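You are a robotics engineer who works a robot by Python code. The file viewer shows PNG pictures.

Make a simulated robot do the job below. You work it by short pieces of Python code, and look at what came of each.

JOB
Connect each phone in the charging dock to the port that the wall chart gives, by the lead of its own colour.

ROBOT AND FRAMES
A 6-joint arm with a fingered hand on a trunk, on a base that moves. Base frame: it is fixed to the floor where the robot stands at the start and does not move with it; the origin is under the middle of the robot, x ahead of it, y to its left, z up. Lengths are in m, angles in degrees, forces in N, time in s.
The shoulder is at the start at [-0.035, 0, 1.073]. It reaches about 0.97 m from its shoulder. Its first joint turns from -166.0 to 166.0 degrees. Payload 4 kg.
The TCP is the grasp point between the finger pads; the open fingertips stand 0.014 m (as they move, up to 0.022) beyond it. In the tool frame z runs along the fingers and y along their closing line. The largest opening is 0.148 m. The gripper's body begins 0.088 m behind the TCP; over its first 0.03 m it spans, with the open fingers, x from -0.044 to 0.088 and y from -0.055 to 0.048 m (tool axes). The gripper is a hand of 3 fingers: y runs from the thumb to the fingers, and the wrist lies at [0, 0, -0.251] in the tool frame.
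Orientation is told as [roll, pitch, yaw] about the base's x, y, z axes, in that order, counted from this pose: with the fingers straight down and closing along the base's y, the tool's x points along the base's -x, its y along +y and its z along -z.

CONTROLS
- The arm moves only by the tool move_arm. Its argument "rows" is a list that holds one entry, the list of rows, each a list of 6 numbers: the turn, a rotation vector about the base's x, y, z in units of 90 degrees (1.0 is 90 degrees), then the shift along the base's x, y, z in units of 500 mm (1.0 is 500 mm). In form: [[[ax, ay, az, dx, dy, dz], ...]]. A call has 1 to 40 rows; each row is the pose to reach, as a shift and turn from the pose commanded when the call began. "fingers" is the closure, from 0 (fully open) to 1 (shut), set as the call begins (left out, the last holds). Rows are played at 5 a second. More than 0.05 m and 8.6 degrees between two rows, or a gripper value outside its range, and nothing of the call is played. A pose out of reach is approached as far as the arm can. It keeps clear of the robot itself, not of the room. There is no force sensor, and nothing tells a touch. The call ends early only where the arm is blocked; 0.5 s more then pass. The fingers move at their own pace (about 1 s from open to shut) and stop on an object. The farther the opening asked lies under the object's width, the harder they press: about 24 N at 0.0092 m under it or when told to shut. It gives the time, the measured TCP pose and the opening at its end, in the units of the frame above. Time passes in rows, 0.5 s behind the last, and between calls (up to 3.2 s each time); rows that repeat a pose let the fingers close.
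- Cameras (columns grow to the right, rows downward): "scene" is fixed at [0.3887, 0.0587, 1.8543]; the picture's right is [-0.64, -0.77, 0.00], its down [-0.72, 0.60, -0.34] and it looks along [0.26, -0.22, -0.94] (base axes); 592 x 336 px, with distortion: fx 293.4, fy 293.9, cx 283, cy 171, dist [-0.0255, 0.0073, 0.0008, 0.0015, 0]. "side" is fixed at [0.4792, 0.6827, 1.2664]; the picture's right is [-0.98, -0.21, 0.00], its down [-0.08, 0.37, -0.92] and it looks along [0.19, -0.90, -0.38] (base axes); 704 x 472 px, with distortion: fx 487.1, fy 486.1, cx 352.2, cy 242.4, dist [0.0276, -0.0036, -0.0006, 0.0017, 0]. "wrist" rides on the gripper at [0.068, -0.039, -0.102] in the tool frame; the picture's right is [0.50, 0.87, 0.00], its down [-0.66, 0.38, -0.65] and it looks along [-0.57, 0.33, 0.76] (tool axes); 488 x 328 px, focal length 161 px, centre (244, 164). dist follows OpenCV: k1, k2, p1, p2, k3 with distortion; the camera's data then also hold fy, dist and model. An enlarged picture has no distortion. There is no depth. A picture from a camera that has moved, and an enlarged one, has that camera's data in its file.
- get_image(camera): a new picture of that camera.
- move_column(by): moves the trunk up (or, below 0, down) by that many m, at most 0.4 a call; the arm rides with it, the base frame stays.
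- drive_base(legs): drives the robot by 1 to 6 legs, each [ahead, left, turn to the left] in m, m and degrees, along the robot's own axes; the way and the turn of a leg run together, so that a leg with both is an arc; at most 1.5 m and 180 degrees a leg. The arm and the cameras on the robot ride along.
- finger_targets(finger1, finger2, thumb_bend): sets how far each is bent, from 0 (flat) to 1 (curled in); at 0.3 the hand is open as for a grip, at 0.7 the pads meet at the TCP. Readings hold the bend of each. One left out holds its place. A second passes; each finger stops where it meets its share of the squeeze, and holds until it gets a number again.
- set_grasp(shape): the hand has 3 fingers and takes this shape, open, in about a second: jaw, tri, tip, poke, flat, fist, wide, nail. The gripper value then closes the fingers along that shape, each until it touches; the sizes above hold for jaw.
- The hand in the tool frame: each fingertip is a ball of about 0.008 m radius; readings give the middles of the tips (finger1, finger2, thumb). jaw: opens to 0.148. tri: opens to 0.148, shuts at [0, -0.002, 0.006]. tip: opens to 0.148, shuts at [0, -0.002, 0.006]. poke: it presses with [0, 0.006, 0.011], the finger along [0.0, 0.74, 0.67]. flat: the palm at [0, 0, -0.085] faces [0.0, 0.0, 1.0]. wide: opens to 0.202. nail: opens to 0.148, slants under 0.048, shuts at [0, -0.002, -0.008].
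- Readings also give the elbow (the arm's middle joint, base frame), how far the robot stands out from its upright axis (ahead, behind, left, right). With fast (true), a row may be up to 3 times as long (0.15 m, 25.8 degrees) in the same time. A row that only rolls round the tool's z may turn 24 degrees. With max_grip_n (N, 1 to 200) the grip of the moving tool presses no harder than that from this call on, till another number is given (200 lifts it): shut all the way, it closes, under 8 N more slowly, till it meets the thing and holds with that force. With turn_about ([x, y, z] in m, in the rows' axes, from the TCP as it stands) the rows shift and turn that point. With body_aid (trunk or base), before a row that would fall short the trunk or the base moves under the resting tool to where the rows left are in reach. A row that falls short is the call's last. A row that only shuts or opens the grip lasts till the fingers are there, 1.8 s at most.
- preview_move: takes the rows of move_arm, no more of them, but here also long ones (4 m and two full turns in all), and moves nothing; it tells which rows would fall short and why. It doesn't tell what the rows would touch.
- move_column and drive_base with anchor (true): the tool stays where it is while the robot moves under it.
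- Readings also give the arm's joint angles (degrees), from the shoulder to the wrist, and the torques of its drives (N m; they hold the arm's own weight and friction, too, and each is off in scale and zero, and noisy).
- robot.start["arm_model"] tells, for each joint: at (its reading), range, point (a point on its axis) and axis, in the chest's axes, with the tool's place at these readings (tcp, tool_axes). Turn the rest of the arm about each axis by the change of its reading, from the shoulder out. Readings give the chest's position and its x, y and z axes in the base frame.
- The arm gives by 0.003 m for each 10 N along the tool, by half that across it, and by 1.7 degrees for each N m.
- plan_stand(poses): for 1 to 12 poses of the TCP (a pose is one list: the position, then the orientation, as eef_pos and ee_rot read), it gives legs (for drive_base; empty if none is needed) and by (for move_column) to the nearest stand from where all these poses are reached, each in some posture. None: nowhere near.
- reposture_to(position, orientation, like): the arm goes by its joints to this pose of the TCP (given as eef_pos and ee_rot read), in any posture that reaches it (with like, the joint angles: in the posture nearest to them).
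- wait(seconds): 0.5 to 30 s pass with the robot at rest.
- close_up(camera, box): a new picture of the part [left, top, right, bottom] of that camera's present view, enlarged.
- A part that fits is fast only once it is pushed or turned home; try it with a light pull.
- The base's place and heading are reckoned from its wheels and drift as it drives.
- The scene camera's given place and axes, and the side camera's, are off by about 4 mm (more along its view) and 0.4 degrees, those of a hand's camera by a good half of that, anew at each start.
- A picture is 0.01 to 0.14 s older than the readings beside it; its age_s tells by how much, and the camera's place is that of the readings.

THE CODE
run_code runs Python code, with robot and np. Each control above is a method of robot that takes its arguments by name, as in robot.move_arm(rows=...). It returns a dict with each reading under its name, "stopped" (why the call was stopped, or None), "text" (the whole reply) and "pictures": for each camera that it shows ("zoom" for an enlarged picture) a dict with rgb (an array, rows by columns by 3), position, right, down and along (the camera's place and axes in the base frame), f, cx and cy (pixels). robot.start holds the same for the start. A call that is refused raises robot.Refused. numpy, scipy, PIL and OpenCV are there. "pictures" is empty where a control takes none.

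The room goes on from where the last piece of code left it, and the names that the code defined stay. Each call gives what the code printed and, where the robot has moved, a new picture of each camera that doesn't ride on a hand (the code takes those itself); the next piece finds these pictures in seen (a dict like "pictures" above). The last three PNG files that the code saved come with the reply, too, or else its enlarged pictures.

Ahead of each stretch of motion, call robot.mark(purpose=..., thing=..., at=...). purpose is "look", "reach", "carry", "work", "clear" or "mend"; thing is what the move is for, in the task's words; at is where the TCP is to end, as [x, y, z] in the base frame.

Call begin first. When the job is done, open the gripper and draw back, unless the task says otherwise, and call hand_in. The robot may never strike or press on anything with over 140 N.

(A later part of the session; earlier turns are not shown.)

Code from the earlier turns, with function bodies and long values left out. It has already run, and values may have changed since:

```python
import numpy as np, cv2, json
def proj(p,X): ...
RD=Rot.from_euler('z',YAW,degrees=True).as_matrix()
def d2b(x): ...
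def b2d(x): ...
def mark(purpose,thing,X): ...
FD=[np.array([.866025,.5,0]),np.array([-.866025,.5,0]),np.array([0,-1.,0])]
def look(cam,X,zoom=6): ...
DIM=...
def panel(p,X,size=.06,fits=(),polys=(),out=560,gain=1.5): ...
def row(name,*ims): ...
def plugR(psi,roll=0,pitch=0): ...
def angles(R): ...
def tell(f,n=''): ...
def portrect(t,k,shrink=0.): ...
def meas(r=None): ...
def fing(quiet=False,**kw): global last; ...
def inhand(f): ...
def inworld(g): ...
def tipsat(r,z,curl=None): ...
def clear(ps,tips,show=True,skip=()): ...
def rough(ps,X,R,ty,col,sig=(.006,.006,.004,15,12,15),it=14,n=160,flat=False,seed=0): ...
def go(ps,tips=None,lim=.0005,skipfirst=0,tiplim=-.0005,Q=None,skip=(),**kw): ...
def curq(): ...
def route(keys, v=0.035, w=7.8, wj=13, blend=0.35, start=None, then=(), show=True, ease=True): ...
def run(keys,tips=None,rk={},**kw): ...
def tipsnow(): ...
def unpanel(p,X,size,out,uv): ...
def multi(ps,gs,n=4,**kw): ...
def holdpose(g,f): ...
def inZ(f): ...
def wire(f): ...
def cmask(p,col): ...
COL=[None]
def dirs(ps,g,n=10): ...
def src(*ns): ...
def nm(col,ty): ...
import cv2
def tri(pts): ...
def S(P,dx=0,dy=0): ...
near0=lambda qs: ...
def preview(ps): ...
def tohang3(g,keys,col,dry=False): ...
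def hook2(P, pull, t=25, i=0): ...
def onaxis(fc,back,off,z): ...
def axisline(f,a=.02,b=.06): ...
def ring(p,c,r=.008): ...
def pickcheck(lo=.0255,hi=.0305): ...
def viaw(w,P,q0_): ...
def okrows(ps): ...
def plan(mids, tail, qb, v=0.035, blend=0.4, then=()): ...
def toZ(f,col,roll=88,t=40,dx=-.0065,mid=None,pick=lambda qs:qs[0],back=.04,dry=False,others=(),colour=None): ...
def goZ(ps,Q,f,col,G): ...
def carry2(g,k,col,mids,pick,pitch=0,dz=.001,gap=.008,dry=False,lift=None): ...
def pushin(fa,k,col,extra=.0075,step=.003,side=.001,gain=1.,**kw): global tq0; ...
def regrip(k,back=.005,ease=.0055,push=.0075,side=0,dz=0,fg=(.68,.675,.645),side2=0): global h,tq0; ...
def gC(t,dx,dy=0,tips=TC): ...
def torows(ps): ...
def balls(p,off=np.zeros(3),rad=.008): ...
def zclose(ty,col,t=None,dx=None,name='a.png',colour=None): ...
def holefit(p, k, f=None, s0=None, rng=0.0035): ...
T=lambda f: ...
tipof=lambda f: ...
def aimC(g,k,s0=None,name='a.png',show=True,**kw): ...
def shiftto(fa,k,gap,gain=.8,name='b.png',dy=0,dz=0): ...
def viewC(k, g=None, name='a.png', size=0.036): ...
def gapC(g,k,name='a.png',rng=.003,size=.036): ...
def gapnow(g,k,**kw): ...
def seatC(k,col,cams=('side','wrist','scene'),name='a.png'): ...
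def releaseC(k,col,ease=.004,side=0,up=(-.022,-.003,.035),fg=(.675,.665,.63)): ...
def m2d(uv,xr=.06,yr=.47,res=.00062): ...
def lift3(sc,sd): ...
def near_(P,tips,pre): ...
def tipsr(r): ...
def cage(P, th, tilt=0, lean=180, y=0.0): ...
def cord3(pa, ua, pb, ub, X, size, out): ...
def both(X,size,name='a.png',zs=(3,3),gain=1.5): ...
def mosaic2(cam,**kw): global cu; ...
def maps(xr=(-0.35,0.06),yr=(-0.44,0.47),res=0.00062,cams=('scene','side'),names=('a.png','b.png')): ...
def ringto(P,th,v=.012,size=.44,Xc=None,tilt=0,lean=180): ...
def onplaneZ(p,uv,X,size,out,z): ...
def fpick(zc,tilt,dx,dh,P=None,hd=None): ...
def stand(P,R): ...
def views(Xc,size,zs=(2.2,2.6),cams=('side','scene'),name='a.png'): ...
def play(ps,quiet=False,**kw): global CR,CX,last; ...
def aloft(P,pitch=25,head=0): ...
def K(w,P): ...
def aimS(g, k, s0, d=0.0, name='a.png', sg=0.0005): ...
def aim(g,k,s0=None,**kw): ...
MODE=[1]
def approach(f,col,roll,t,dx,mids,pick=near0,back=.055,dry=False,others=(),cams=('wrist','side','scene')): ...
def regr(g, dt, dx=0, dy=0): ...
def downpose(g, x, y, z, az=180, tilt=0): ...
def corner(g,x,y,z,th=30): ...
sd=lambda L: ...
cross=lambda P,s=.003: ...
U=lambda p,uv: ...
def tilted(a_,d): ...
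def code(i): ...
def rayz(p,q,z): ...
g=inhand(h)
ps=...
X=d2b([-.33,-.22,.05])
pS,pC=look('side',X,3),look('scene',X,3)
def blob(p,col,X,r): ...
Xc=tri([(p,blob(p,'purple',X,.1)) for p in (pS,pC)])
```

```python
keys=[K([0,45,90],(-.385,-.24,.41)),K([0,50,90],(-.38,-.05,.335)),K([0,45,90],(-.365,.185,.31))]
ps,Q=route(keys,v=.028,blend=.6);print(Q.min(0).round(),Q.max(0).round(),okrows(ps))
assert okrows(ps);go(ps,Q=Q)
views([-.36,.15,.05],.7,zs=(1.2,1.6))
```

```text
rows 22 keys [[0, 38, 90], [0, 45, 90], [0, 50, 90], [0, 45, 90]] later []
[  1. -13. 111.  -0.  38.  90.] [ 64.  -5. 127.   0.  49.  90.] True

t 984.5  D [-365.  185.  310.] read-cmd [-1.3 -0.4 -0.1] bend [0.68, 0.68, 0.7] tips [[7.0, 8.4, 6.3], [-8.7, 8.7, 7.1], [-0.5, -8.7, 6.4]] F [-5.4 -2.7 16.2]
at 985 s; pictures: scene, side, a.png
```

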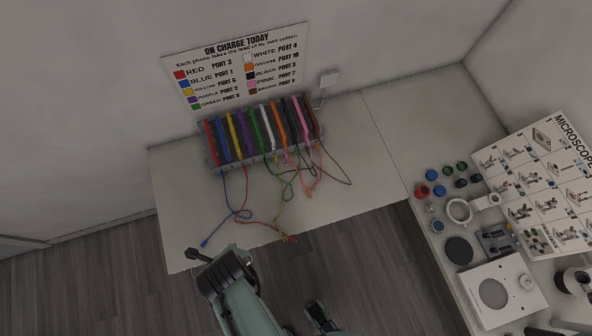

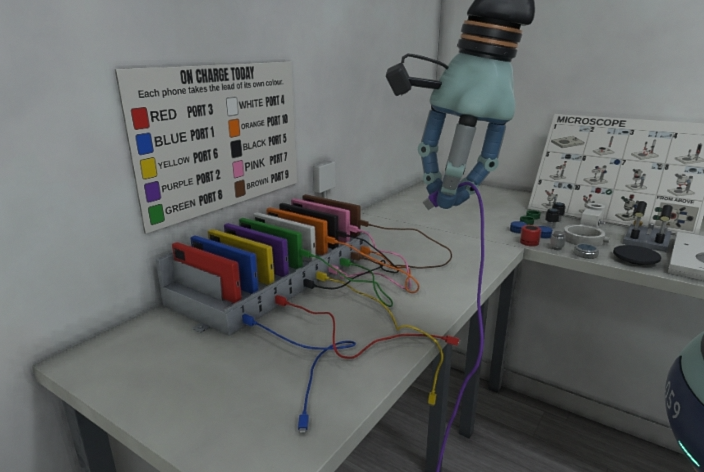

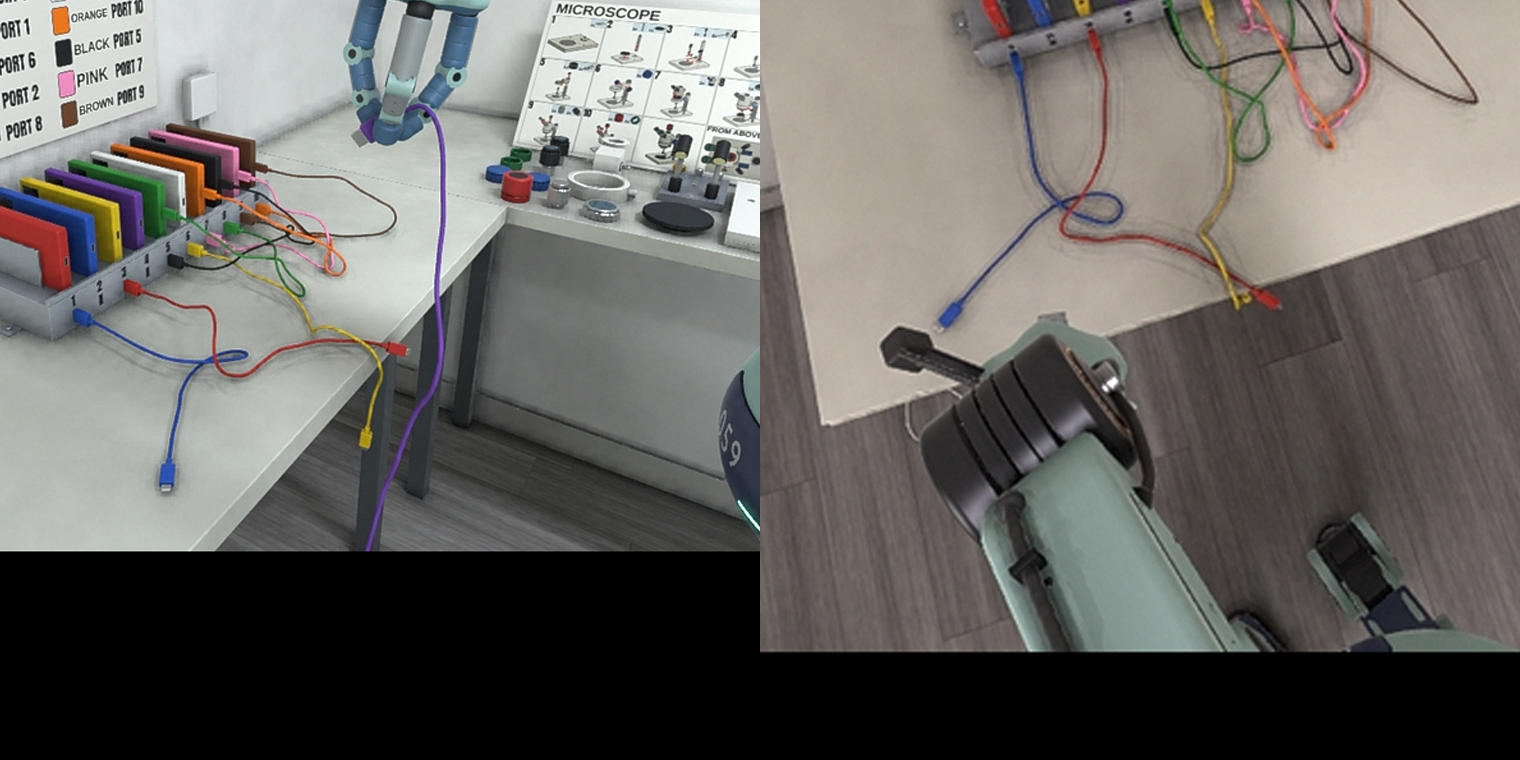

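```python
COL[0]='purple';MODE[0]=0
hh=inworld(g);pw=look('wrist',hh['X'],4.6);h2=multi([pw],[hh],n=4,spread=(.0006,3),sig=(.0015,.0015,.0007,.15,.15,.15));inZ(h2);print(h2['inl']);g=inhand(h2)
mids=[(.15,(-.325,.24,.25)),(.5,(-.24,.228,.165)),(.9,(-.125,.17,.085))]
ps=carry2(g,2,'purple',mids,near0,pitch=-2,dry=True,dz=.0015)
row('a.png',panel(pw,h2['X'],.05,[h2],out=500,gain=1.9))
```

```text
balls f1,f2,th in plug [[-2.1, 2.1, 9.1], [-12.3, -9.8, 8.5], [-7.2, -2.2, -8.4]] wrist dir [-0.72  0.69  0.05]
0.6944444444444444
rows 16 variant 0 7.8 from [ 0. 45. 90.] to [ 11. -19.  90.] twist (41, 44) q3 123.0
[[[8, 3, -6], [5, 3, 8]], [[7, 3, -6], [5, 3, 8]], [[8, 3, -5], [5, 2, 9]], [[9, 3, -4], [4, 1, 9]], [[9, 2, -3], [3, 1, 9]], [[10, 1, -2], [2, 0, 10]], [[10, 0, -1], [1, 0, 10]], [[10, 0, 0], [0, 0, 10]]]
table:-1.3 f2L1@15 | table:-0.8 f2L2@15 | dock:17.9 f1L1@15 | dock:18.4 f1L2@15 | ph2:25.3 f1L1@15 | ph2:25.8 f1L2@15 | plA1:15.5 f3L1@15 | plA1:16.0 f3L2@15 | coA1:6.5 f3L1@15 | coA1:7.0 f3L2@15 | plA3:18.6 f1L1@15 | plA3:18.3 f1L2@15 | coA3:16.0 f2L1@15 | coA3:16.5 f2L2@15
at 989 s; pictures: scene, side, a.png
```

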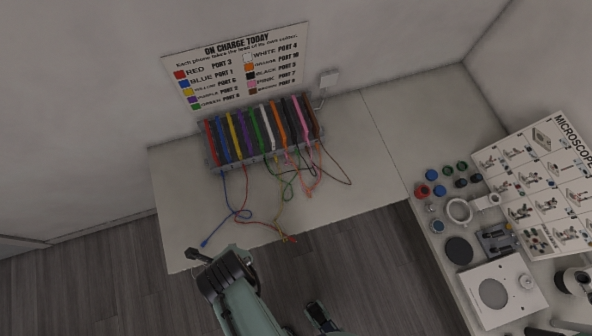

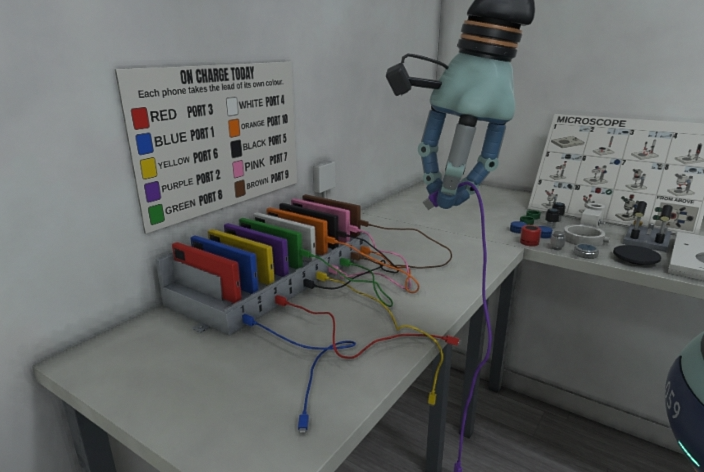

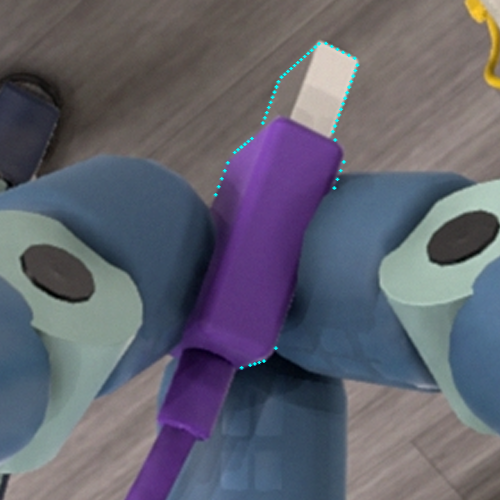

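```python
fa=carry2(g,2,'purple',mids,near0,pitch=-3,dz=.003,gap=.009);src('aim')
```

```text
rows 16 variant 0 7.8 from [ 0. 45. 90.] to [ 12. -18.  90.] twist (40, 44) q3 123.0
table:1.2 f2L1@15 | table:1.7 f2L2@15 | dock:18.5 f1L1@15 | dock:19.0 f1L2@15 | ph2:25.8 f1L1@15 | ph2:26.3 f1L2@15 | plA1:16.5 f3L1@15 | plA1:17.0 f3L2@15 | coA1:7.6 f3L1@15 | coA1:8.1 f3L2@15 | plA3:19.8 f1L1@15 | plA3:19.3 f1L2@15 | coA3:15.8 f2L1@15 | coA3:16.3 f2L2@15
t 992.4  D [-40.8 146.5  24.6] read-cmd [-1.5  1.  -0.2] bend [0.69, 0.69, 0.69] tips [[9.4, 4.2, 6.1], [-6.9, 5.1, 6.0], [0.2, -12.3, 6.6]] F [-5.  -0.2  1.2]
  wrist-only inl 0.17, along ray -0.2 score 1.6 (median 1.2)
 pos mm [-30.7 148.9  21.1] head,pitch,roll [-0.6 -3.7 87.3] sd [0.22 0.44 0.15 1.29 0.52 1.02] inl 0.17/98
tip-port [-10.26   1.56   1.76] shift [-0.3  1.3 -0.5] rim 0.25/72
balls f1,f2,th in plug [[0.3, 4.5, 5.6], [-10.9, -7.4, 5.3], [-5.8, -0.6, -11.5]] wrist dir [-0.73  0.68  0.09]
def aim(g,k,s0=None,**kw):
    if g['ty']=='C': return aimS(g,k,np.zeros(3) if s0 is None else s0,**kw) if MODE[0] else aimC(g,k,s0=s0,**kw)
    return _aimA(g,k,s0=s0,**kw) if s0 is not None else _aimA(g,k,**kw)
at 994 s; pictures: scene, side, a.png
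```

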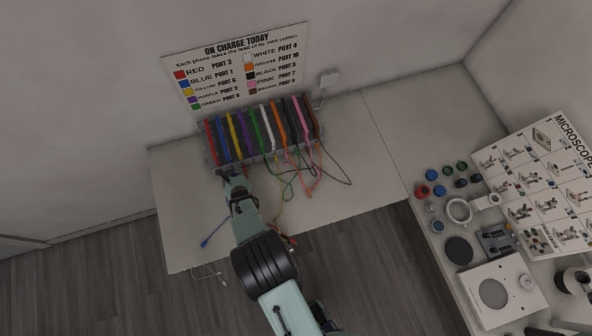

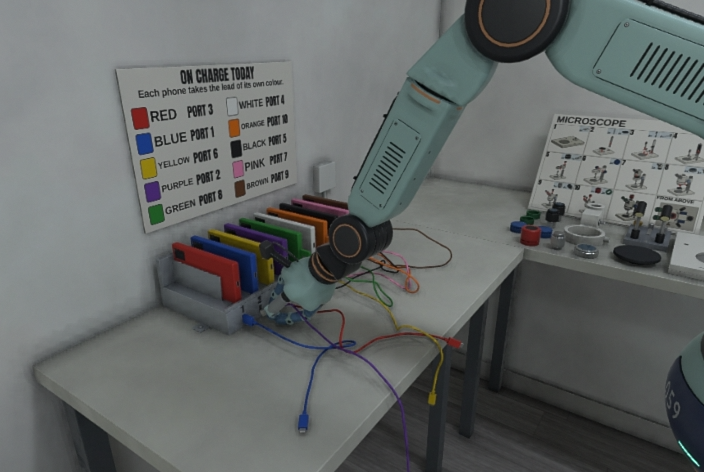

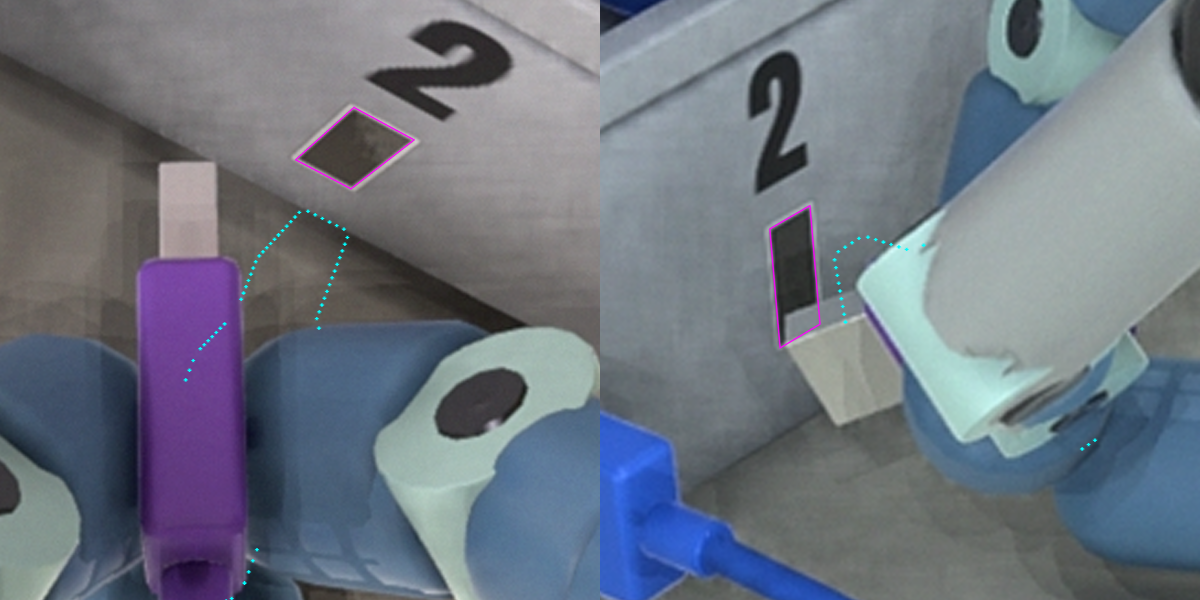

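```python
s0=fa['sh']['wrist'];Xg=d2b([-.024,.152,.020]);pw=look('wrist',Xg,4.2);pw=dict(pw,position=pw['position']+s0);pS=look('side',Xg,6)
gs=[dict(X=Xg+RD@np.array([a,0,b]),R=plugR(hd,ro,pt),ty='A',d=DIM['A']) for a in (-.002,.002) for b in (0,) for hd in (10,25) for ro in (70,90,110) for pt in (-25,)]
cs=[rough([pw,pS],q['X'],q['R'],'A','purple',(.003,.003,.003,10,10,10),it=8,n=100) for q in gs[:6]]
h=multi([pw,pS],cs+gs,n=3,spread=(.001,5),off=.0005);tell(h);inZ(dict(h,X=h['X']-s0))
row('a.png',panel(pw,h['X'],.06,[h],[portrect('A',2)],out=600,gain=1.7),panel(pS,h['X'],.06,[h],[portrect('A',2)],out=600,gain=1.7))
row('b.png',panel(look('wrist',Xg,2),Xg,.16,out=600,gain=1.7),panel(look('side',Xg,5),Xg,.16,out=600,gain=1.7))
```

```text
pos mm [-28.8 147.9  20.9] head,pitch,roll [ 38.6 -18.   80.8] sd [0.39 0.82 0.17 0.58 0.3  1.5 ] inl 0.63/76
balls f1,f2,th in plug [[-5.2, 3.1, 3.1], [-10.6, -9.1, -6.3], [1.9, 2.4, -14.4]] wrist dir [-0.76  0.57 -0.3 ]
at 994 s; pictures: a.png, b.png
```

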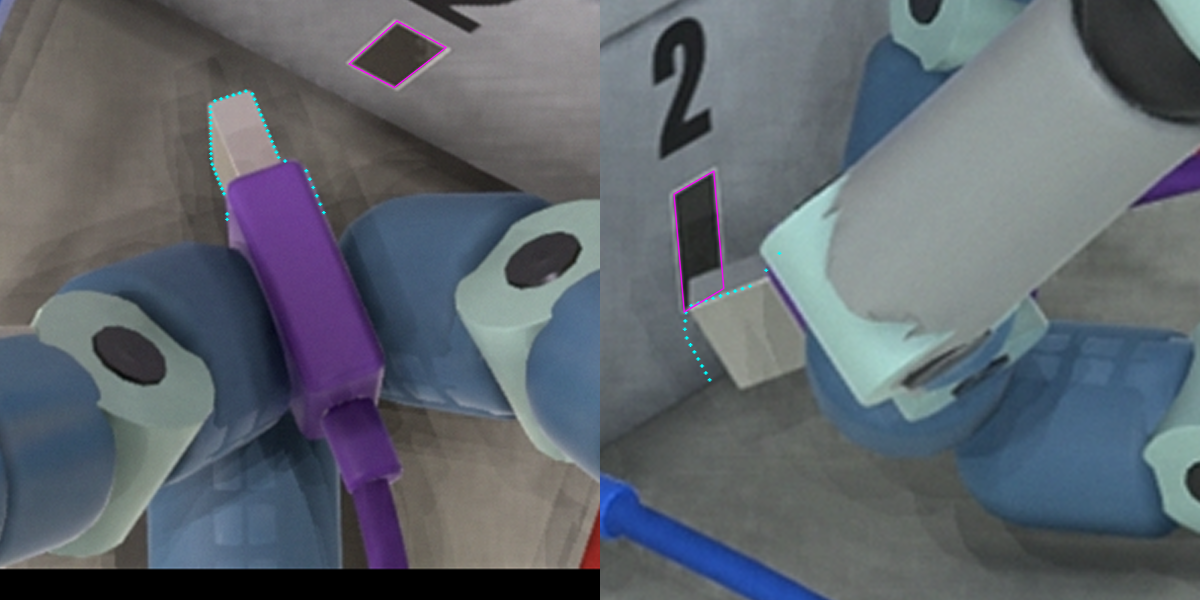

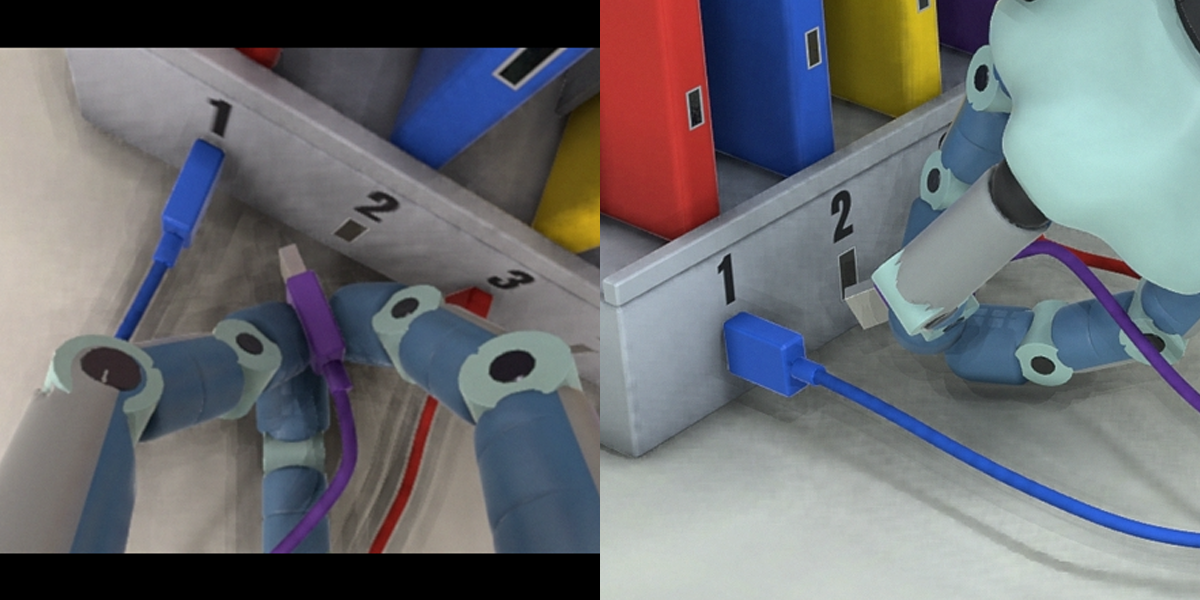

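```python
Xc=h['X'];W=lambda uv:(pw,unpanel(pw,Xc,.06,600,uv));Sd=lambda uv:(pS,unpanel(pS,Xc,.06,600,uv))
c1=tri([W((212,103)),Sd((690,305))]);c2=tri([W((251,92)),Sd((688,275))]);c3=tri([W((232,177)),Sd((765,278))])
print([(b2d(c)*1e3).round(1) for c in (c1,c2,c3)],np.linalg.norm(c1-c2),np.linalg.norm(c1-c3),DIM['A'])
ex=(c1-c3)/np.linalg.norm(c1-c3);print('head',np.degrees(np.arctan2((ex@RD)[1],(ex@RD)[0])),'pitch',np.degrees(np.arcsin(ex[2])))
gs=[]
for hd in (18,26,34):
  for pt in (-18,-25):
    for ro in (80,90,100):
        R_=plugR(hd,ro,pt);gs.append(dict(X=(c1+c2)/2-R_[:,0]*(.0115+.009)-R_[:,1]*.006,R=R_,ty='A',d=DIM['A']))
h=multi([pw,pS],gs,n=2,spread=(.0005,3),off=.0005);tell(h);inZ(dict(h,X=h['X']-s0))
row('a.png',panel(pw,h['X'],.06,[h],[],out=560,gain=1.7),panel(pS,h['X'],.06,[h],[],out=560,gain=1.7),panel(pS,h['X'],.06,[],wire(h),out=560,gain=1.7))
```

```text
[array([-44.9, 149.7,  33.1]), array([-43.1, 147.5,  34.9]), array([-49.1, 144.4,  32.6])] 0.0033987428427800803 0.006823725048655986 [0.023  0.0158 0.0079 0.009  0.012  0.0043 0.0012 0.0002]
head 51.29213812201296 pitch 3.8863579105503696
 pos mm [-63.8 144.3  37.6] head,pitch,roll [ 11.6 -21.8 103.5] sd [0.35 0.54 0.56 1.34 1.57 0.71] inl 0.21/174
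balls f1,f2,th in plug [[34.8, 3.0, 7.0], [28.1, -11.8, 8.2], [34.3, -7.2, -8.9]] wrist dir [-0.9   0.39 -0.19]
at 994 s; pictures: a.png
```

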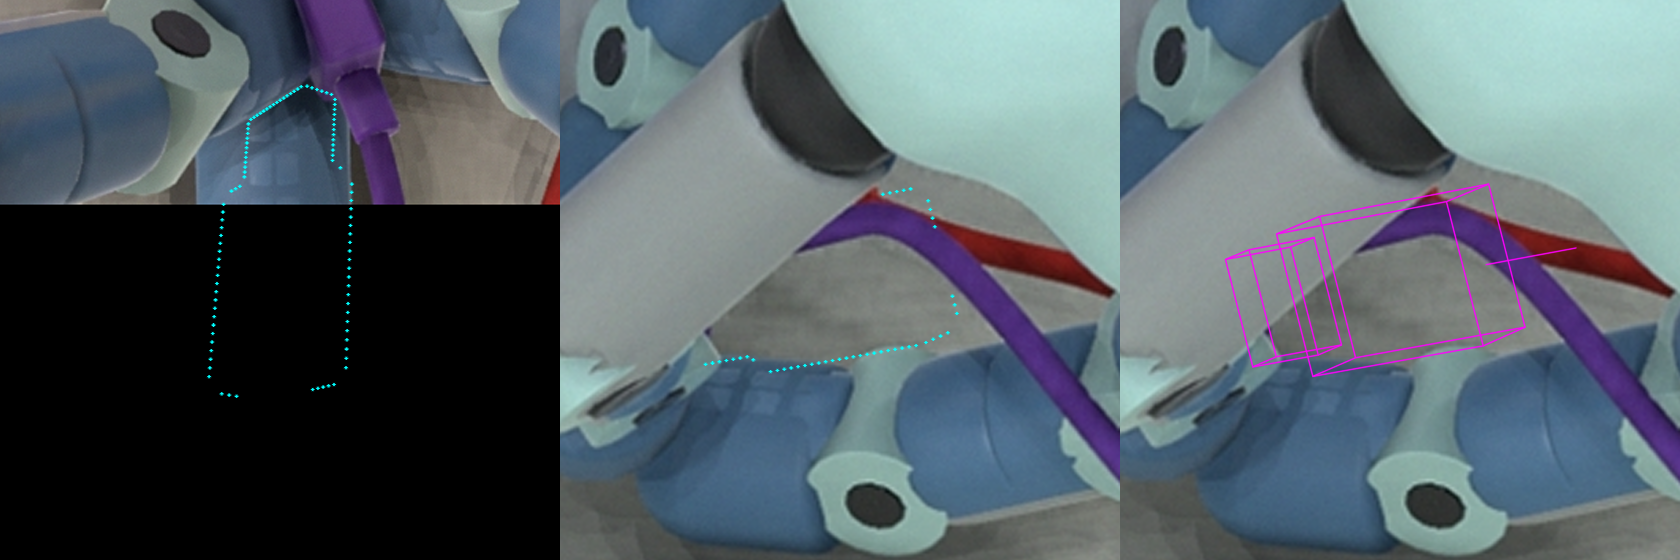

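```python
Sd=lambda uv:(pS,unpanel(pS,Xc,.06,600,(uv[0]-600,uv[1])))
c1=tri([W((212,103)),Sd((690,305))]);c2=tri([W((251,92)),Sd((688,275))]);c3=tri([W((232,177)),Sd((765,278))])
print([(b2d(c)*1e3).round(1) for c in (c1,c2,c3)],np.linalg.norm(c1-c2),np.linalg.norm(c1-c3))
ex=(c1-c3)/np.linalg.norm(c1-c3);print('head',np.degrees(np.arctan2((ex@RD)[1],(ex@RD)[0])),'pitch',np.degrees(np.arcsin(ex[2])))
gs=[]
for hd in (18,26,34):
  for pt in (-18,-25):
    for ro in (80,90,100):
        R_=plugR(hd,ro,pt);gs.append(dict(X=(c1+c2)/2-R_[:,0]*(.0115+.009)-R_[:,1]*.006,R=R_,ty='A',d=DIM['A']))
h=multi([pw,pS],gs,n=2,spread=(.0005,3),off=.0005);tell(h);inZ(dict(h,X=h['X']-s0))
row('a.png',panel(pw,h['X'],.06,[h],[],out=560,gain=1.7),panel(pS,h['X'],.06,[h],[],out=560,gain=1.7),panel(pS,h['X'],.06,[],wire(h),out=560,gain=1.7))
```

```text
[array([-15.6, 163.7,  23.7]), array([-13.1, 160.9,  24.9]), array([-22.4, 159.8,  27.1])] 0.0038954094984339506 0.008572973690412189
head 29.53937045465357 pitch -23.583033766621234
 pos mm [-30.5 148.6  25.8] head,pitch,roll [ 38.2 -20.   79.3] sd [0.36 0.67 0.13 0.52 0.22 1.16] inl 0.70/91
balls f1,f2,th in plug [[-2.7, -1.7, 3.9], [-7.8, -13.9, -5.8], [4.3, -1.8, -13.6]] wrist dir [-0.78  0.55 -0.29]
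at 994 s; pictures: a.png
```

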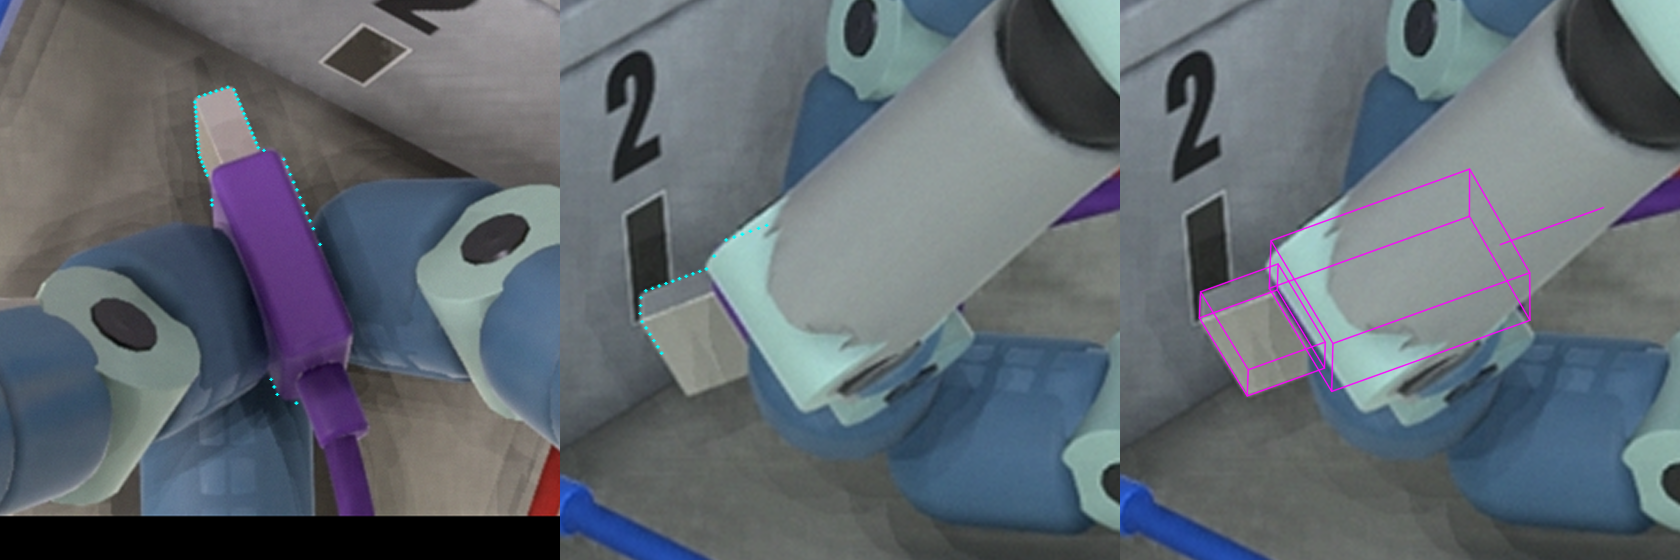

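```python
g=inhand(dict(h,X=h['X']-s0));tn=tipsnow()
def PG(x,y,z,hd,ro,pt): return dict(X=d2b([x,y,z]),R=plugR(hd,ro,pt),ty='A',d=DIM['A'])
ks_=[holdpose(g,k_) for k_ in (PG(-.045,.165,.05,33,79,-25),PG(-.04,.265,.05,18,80,-36),PG(-.03,.29,.0215,12,80,-42))]
print([S(k_) for k_ in ks_],[(k_[1][:,2]@RD).round(2) for k_ in ks_])
ps,Q=route(ks_,v=.022,blend=.3);print(okrows(ps));clear(ps,tn);clear([ks_[-1]],tn);clear([ks_[-1]],tipsat(.025,0))
print([ (b2d(ks_[-1][0]+ks_[-1][1]@np.array(t_))*1e3).round() for t_ in tn]);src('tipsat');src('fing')
```

```text
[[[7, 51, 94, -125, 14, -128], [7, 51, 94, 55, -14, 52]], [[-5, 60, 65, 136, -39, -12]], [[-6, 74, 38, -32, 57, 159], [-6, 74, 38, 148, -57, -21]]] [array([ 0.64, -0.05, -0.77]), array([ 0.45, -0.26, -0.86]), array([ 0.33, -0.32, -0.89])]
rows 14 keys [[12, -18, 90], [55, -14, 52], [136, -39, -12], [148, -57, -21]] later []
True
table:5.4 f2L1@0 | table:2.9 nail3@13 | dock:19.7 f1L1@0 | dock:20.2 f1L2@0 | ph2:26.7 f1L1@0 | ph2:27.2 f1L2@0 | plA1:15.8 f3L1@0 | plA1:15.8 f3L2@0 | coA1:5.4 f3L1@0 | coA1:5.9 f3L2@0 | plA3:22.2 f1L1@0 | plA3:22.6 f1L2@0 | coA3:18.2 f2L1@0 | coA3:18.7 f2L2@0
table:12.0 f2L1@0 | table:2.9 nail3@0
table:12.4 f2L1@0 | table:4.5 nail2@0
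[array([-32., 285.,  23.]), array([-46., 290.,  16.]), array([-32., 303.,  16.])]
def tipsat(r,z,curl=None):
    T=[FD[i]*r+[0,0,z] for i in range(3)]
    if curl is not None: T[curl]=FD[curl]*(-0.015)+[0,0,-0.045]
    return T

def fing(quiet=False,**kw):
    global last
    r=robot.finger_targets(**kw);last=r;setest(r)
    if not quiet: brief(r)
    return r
at 994 s; pictures: scene, side
```

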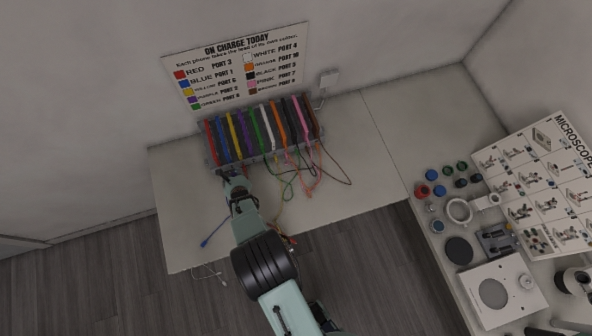

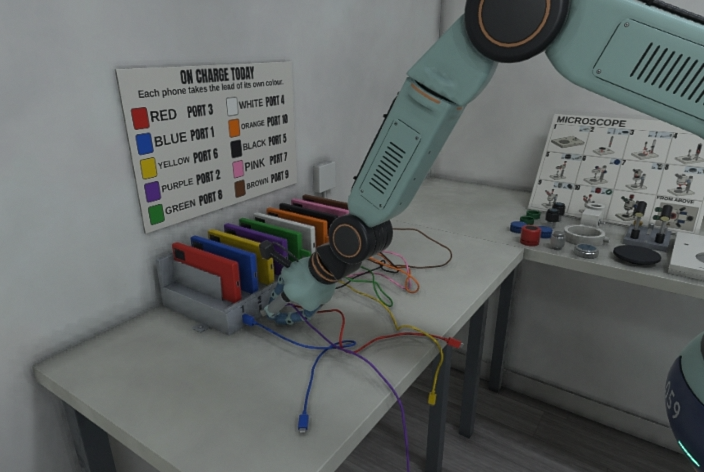

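```python
qa=curq()
for w in ([10,10,90],[10,20,90],[10,20,70],[10,20,110],[0,25,100],[-20,25,120],[20,25,80]):
    k_=K(w,(-.055,.28,.018));fw=dict(X=k_[0]+k_[1]@g['X'],R=k_[1]@g['R'])
    print(w,S(k_)[0][:3],'z',(k_[1][:,2]@RD).round(2),'plug',angles(fw['R']).round(),(b2d(fw['X'])*1e3).round(),'f2dir',(k_[1]@FD[1]@RD).round(2),end=' ');clear([k_],tn)
```

```text
[10, 10, 90] [3, 58, 78] z [ 0.45  0.18 -0.87] plug [ 56. -30.  92.] [-45. 283.  17.] f2dir [-0.66 -0.59 -0.46] table:2.2 f2L1@0 | table:-0.6 nail2@0
[10, 20, 90] [4, 59, 72] z [ 0.36  0.18 -0.92] plug [ 59. -33.  97.] [-45. 283.  16.] f2dir [-0.7  -0.6  -0.39] table:4.3 f2L1@0 | table:-0.8 nail2@0
[10, 20, 70] [4, 59, 72] z [ 0.36  0.18 -0.92] plug [ 73. -38.  89.] [-46. 286.  16.] f2dir [-0.44 -0.83 -0.33] table:5.8 f2L1@0 | table:-1.6 nail3@0
[10, 20, 110] [4, 59, 72] z [ 0.36  0.18 -0.92] plug [ 45. -30. 105.] [-44. 280.  15.] f2dir [-0.87 -0.3  -0.4 ] table:4.1 f2L1@0 | table:-0.8 nail2@0
[0, 25, 100] [3, 60, 68] z [ 0.34  0.11 -0.94] plug [ 58. -37.  97.] [-45. 283.  15.] f2dir [-0.71 -0.62 -0.33] table:6.0 f2L1@0 | table:-1.0 nail2@0
[-20, 25, 120] [0, 60, 69] z [ 0.39  0.   -0.92] plug [ 51. -40.  89.] [-45. 282.  16.] f2dir [-0.72 -0.63 -0.3 ] table:6.6 f2L1@0 | table:-1.9 nail3@0
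[20, 25, 80] [5, 60, 69] z [ 0.31  0.23 -0.92] plug [ 63. -32. 102.] [-45. 283.  16.] f2dir [-0.7  -0.6  -0.39] table:4.5 f2L1@0 | table:-0.6 nail2@0
at 994 s; pictures: none, as the robot has not moved
```

```python
ks_=[K([8,-12,100],(-.05,.162,.05)),K([2,8,130],(-.052,.255,.05)),K([0,14,142],(-.042,.285,.022))]
k_=ks_[-1];fw=dict(X=k_[0]+k_[1]@g['X'],R=k_[1]@g['R']);print(S(k_),angles(fw['R']).round(),(b2d(fw['X'])*1e3).round(),(k_[1]@FD[1]@RD).round(2))
ps,Q=route(ks_,v=.022,blend=.3);assert okrows(ps);clear([k_],tipsat(.03,0.003))
mark('mend',nm('purple','A'),k_[0]);go(ps,Q=Q)
X=meas()[0];row('a.png',panel(look('wrist',X,2),X,.16,out=600,gain=1.5),panel(look('side',X,4),X,.2,out=600,gain=1.5))
```

```text
[[3, 59, 73, 0, 14, 142]] [ 27. -24. 111.] [-32. 282.  20.] [-0.89  0.08 -0.44]
rows 10 keys [[12, -18, 90], [8, -12, 100], [2, 8, 130], [0, 14, 142]] later []
table:3.0 f2L1@0 | table:-5.0 nail2@0 | dock:23.0 f1L1@0 | dock:23.5 f1L2@0
table:6.8 f2L1@9 | table:2.8 nail2@9 | dock:20.1 f1L1@0 | dock:20.6 f1L2@0 | ph2:26.8 f1L1@0 | ph2:27.3 f1L2@0 | plA1:16.8 f3L1@0 | plA1:16.3 f3L2@0 | coA1:7.4 f3L1@0 | coA1:7.9 f3L2@0 | plA3:24.1 f1L1@0 | plA3:24.4 f1L2@0 | coA3:19.8 f2L1@0 | coA3:20.3 f2L2@0
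t 996.1  D [-42. 285.  22.] read-cmd [ 0.3  0.7 -0.3] bend [0.66, 0.69, 0.71] tips [[12.3, 9.0, 7.4], [-9.1, 3.9, 5.5], [0.2, -4.0, 4.1]] F [-2.6 -2.1  0.1]
at 996 s; pictures: scene, side, a.png
```

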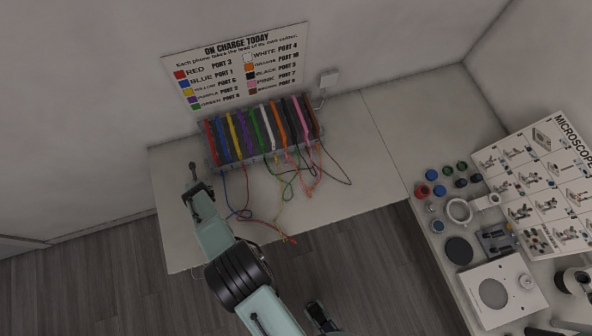

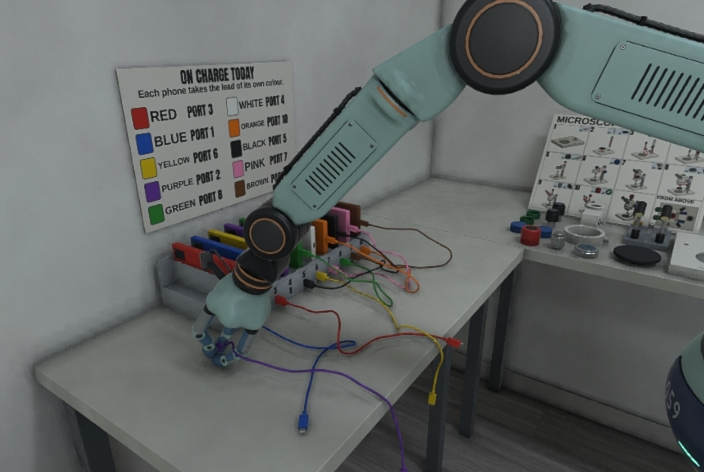

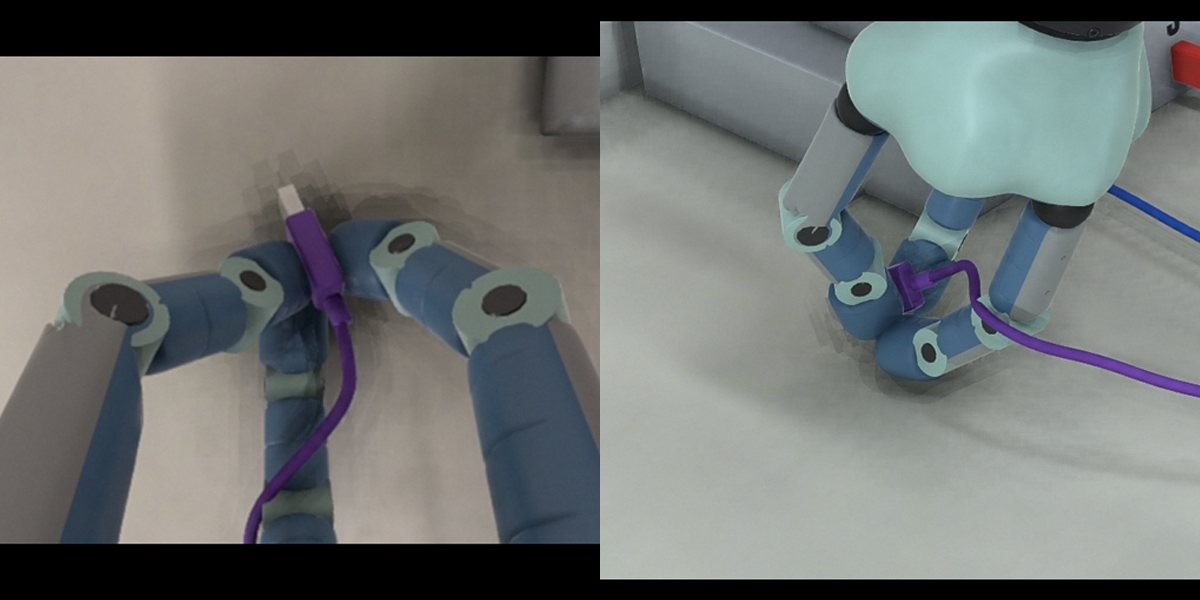

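```python
mark('clear',nm('purple','A'),meas()[0]+np.array([0,0,.06]))
fing(finger1=.60,finger2=.655,thumb_bend=.60)
X=meas()[0];row('a.png',panel(look('wrist',X,2),X,.16,out=600,gain=1.5),panel(look('side',X,4),X,.2,out=600,gain=1.5))
```

```text
t 997.5  D [-42. 285.  22.] read-cmd [ 0.2  0.5 -0.2] bend [0.6, 0.65, 0.59] tips [[22.3, 13.1, 5.9], [-15.8, 8.6, 4.6], [-0.4, -26.5, 6.2]] F [-2.5 -1.8 -0.2]
at 998 s; pictures: scene, side, a.png
```

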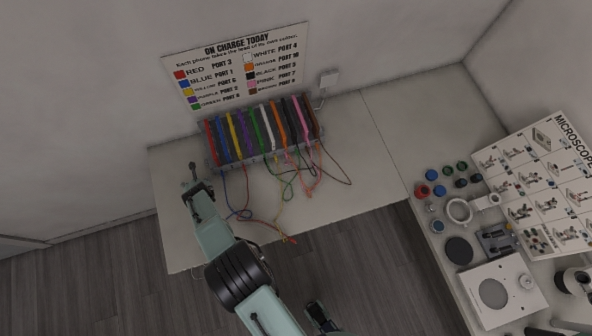

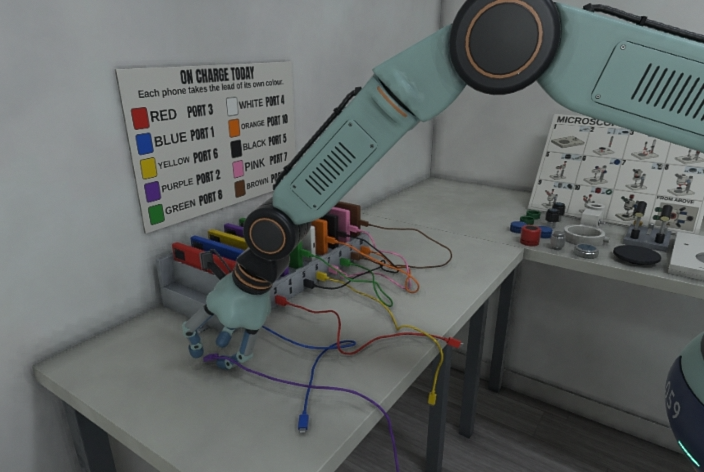

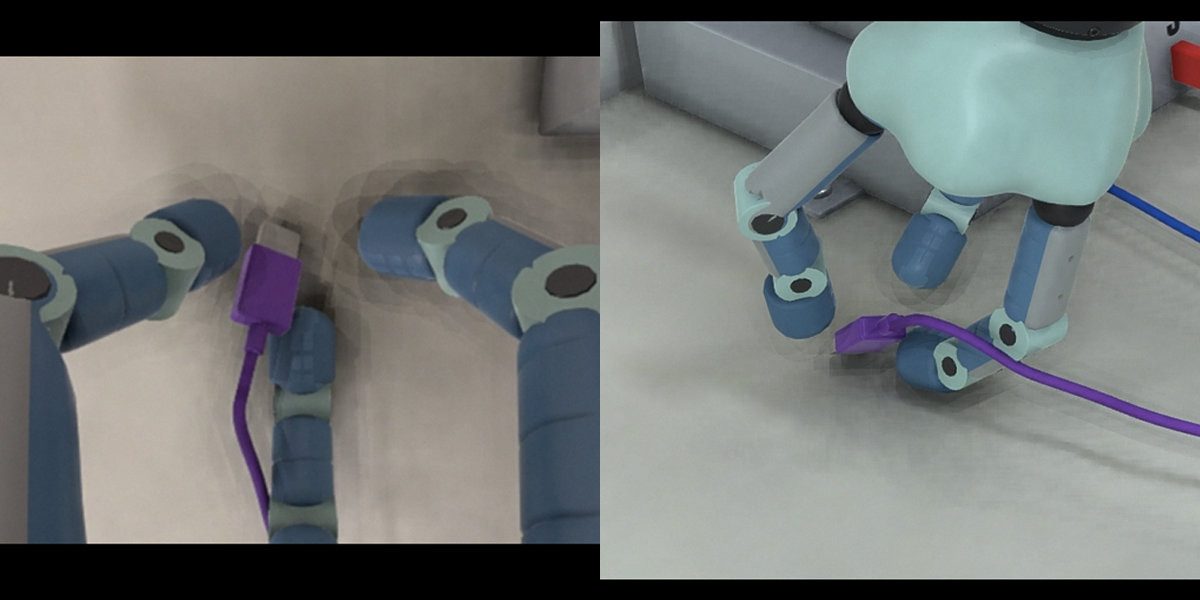

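```python
X0,R0c=meas();P=lambda x,y=0,z=0:(X0+RD@np.array([x,y,z]),R0c)
run([P(-.013,-.005,.001),P(-.022,-.008,.025),P(-.07,-.005,.11)],rk=dict(v=.016,blend=.2,show=False),tiplim=-.002)
maps()
```

```text
table:4.9 f2L1@0 | table:0.2 nail2@0 | dock:27.7 f1L1@0 | dock:28.2 f1L2@0
t 1003.6  D [-112.  280.  132.] read-cmd [-2.3  1.9  0.1] bend [0.6, 0.65, 0.59] tips [[22.3, 13.1, 5.9], [-15.8, 8.6, 4.6], [-0.4, -26.5, 6.2]] F [-4.7 -2.8  4.9]
at 1004 s; pictures: scene, side, a.png, b.png
```

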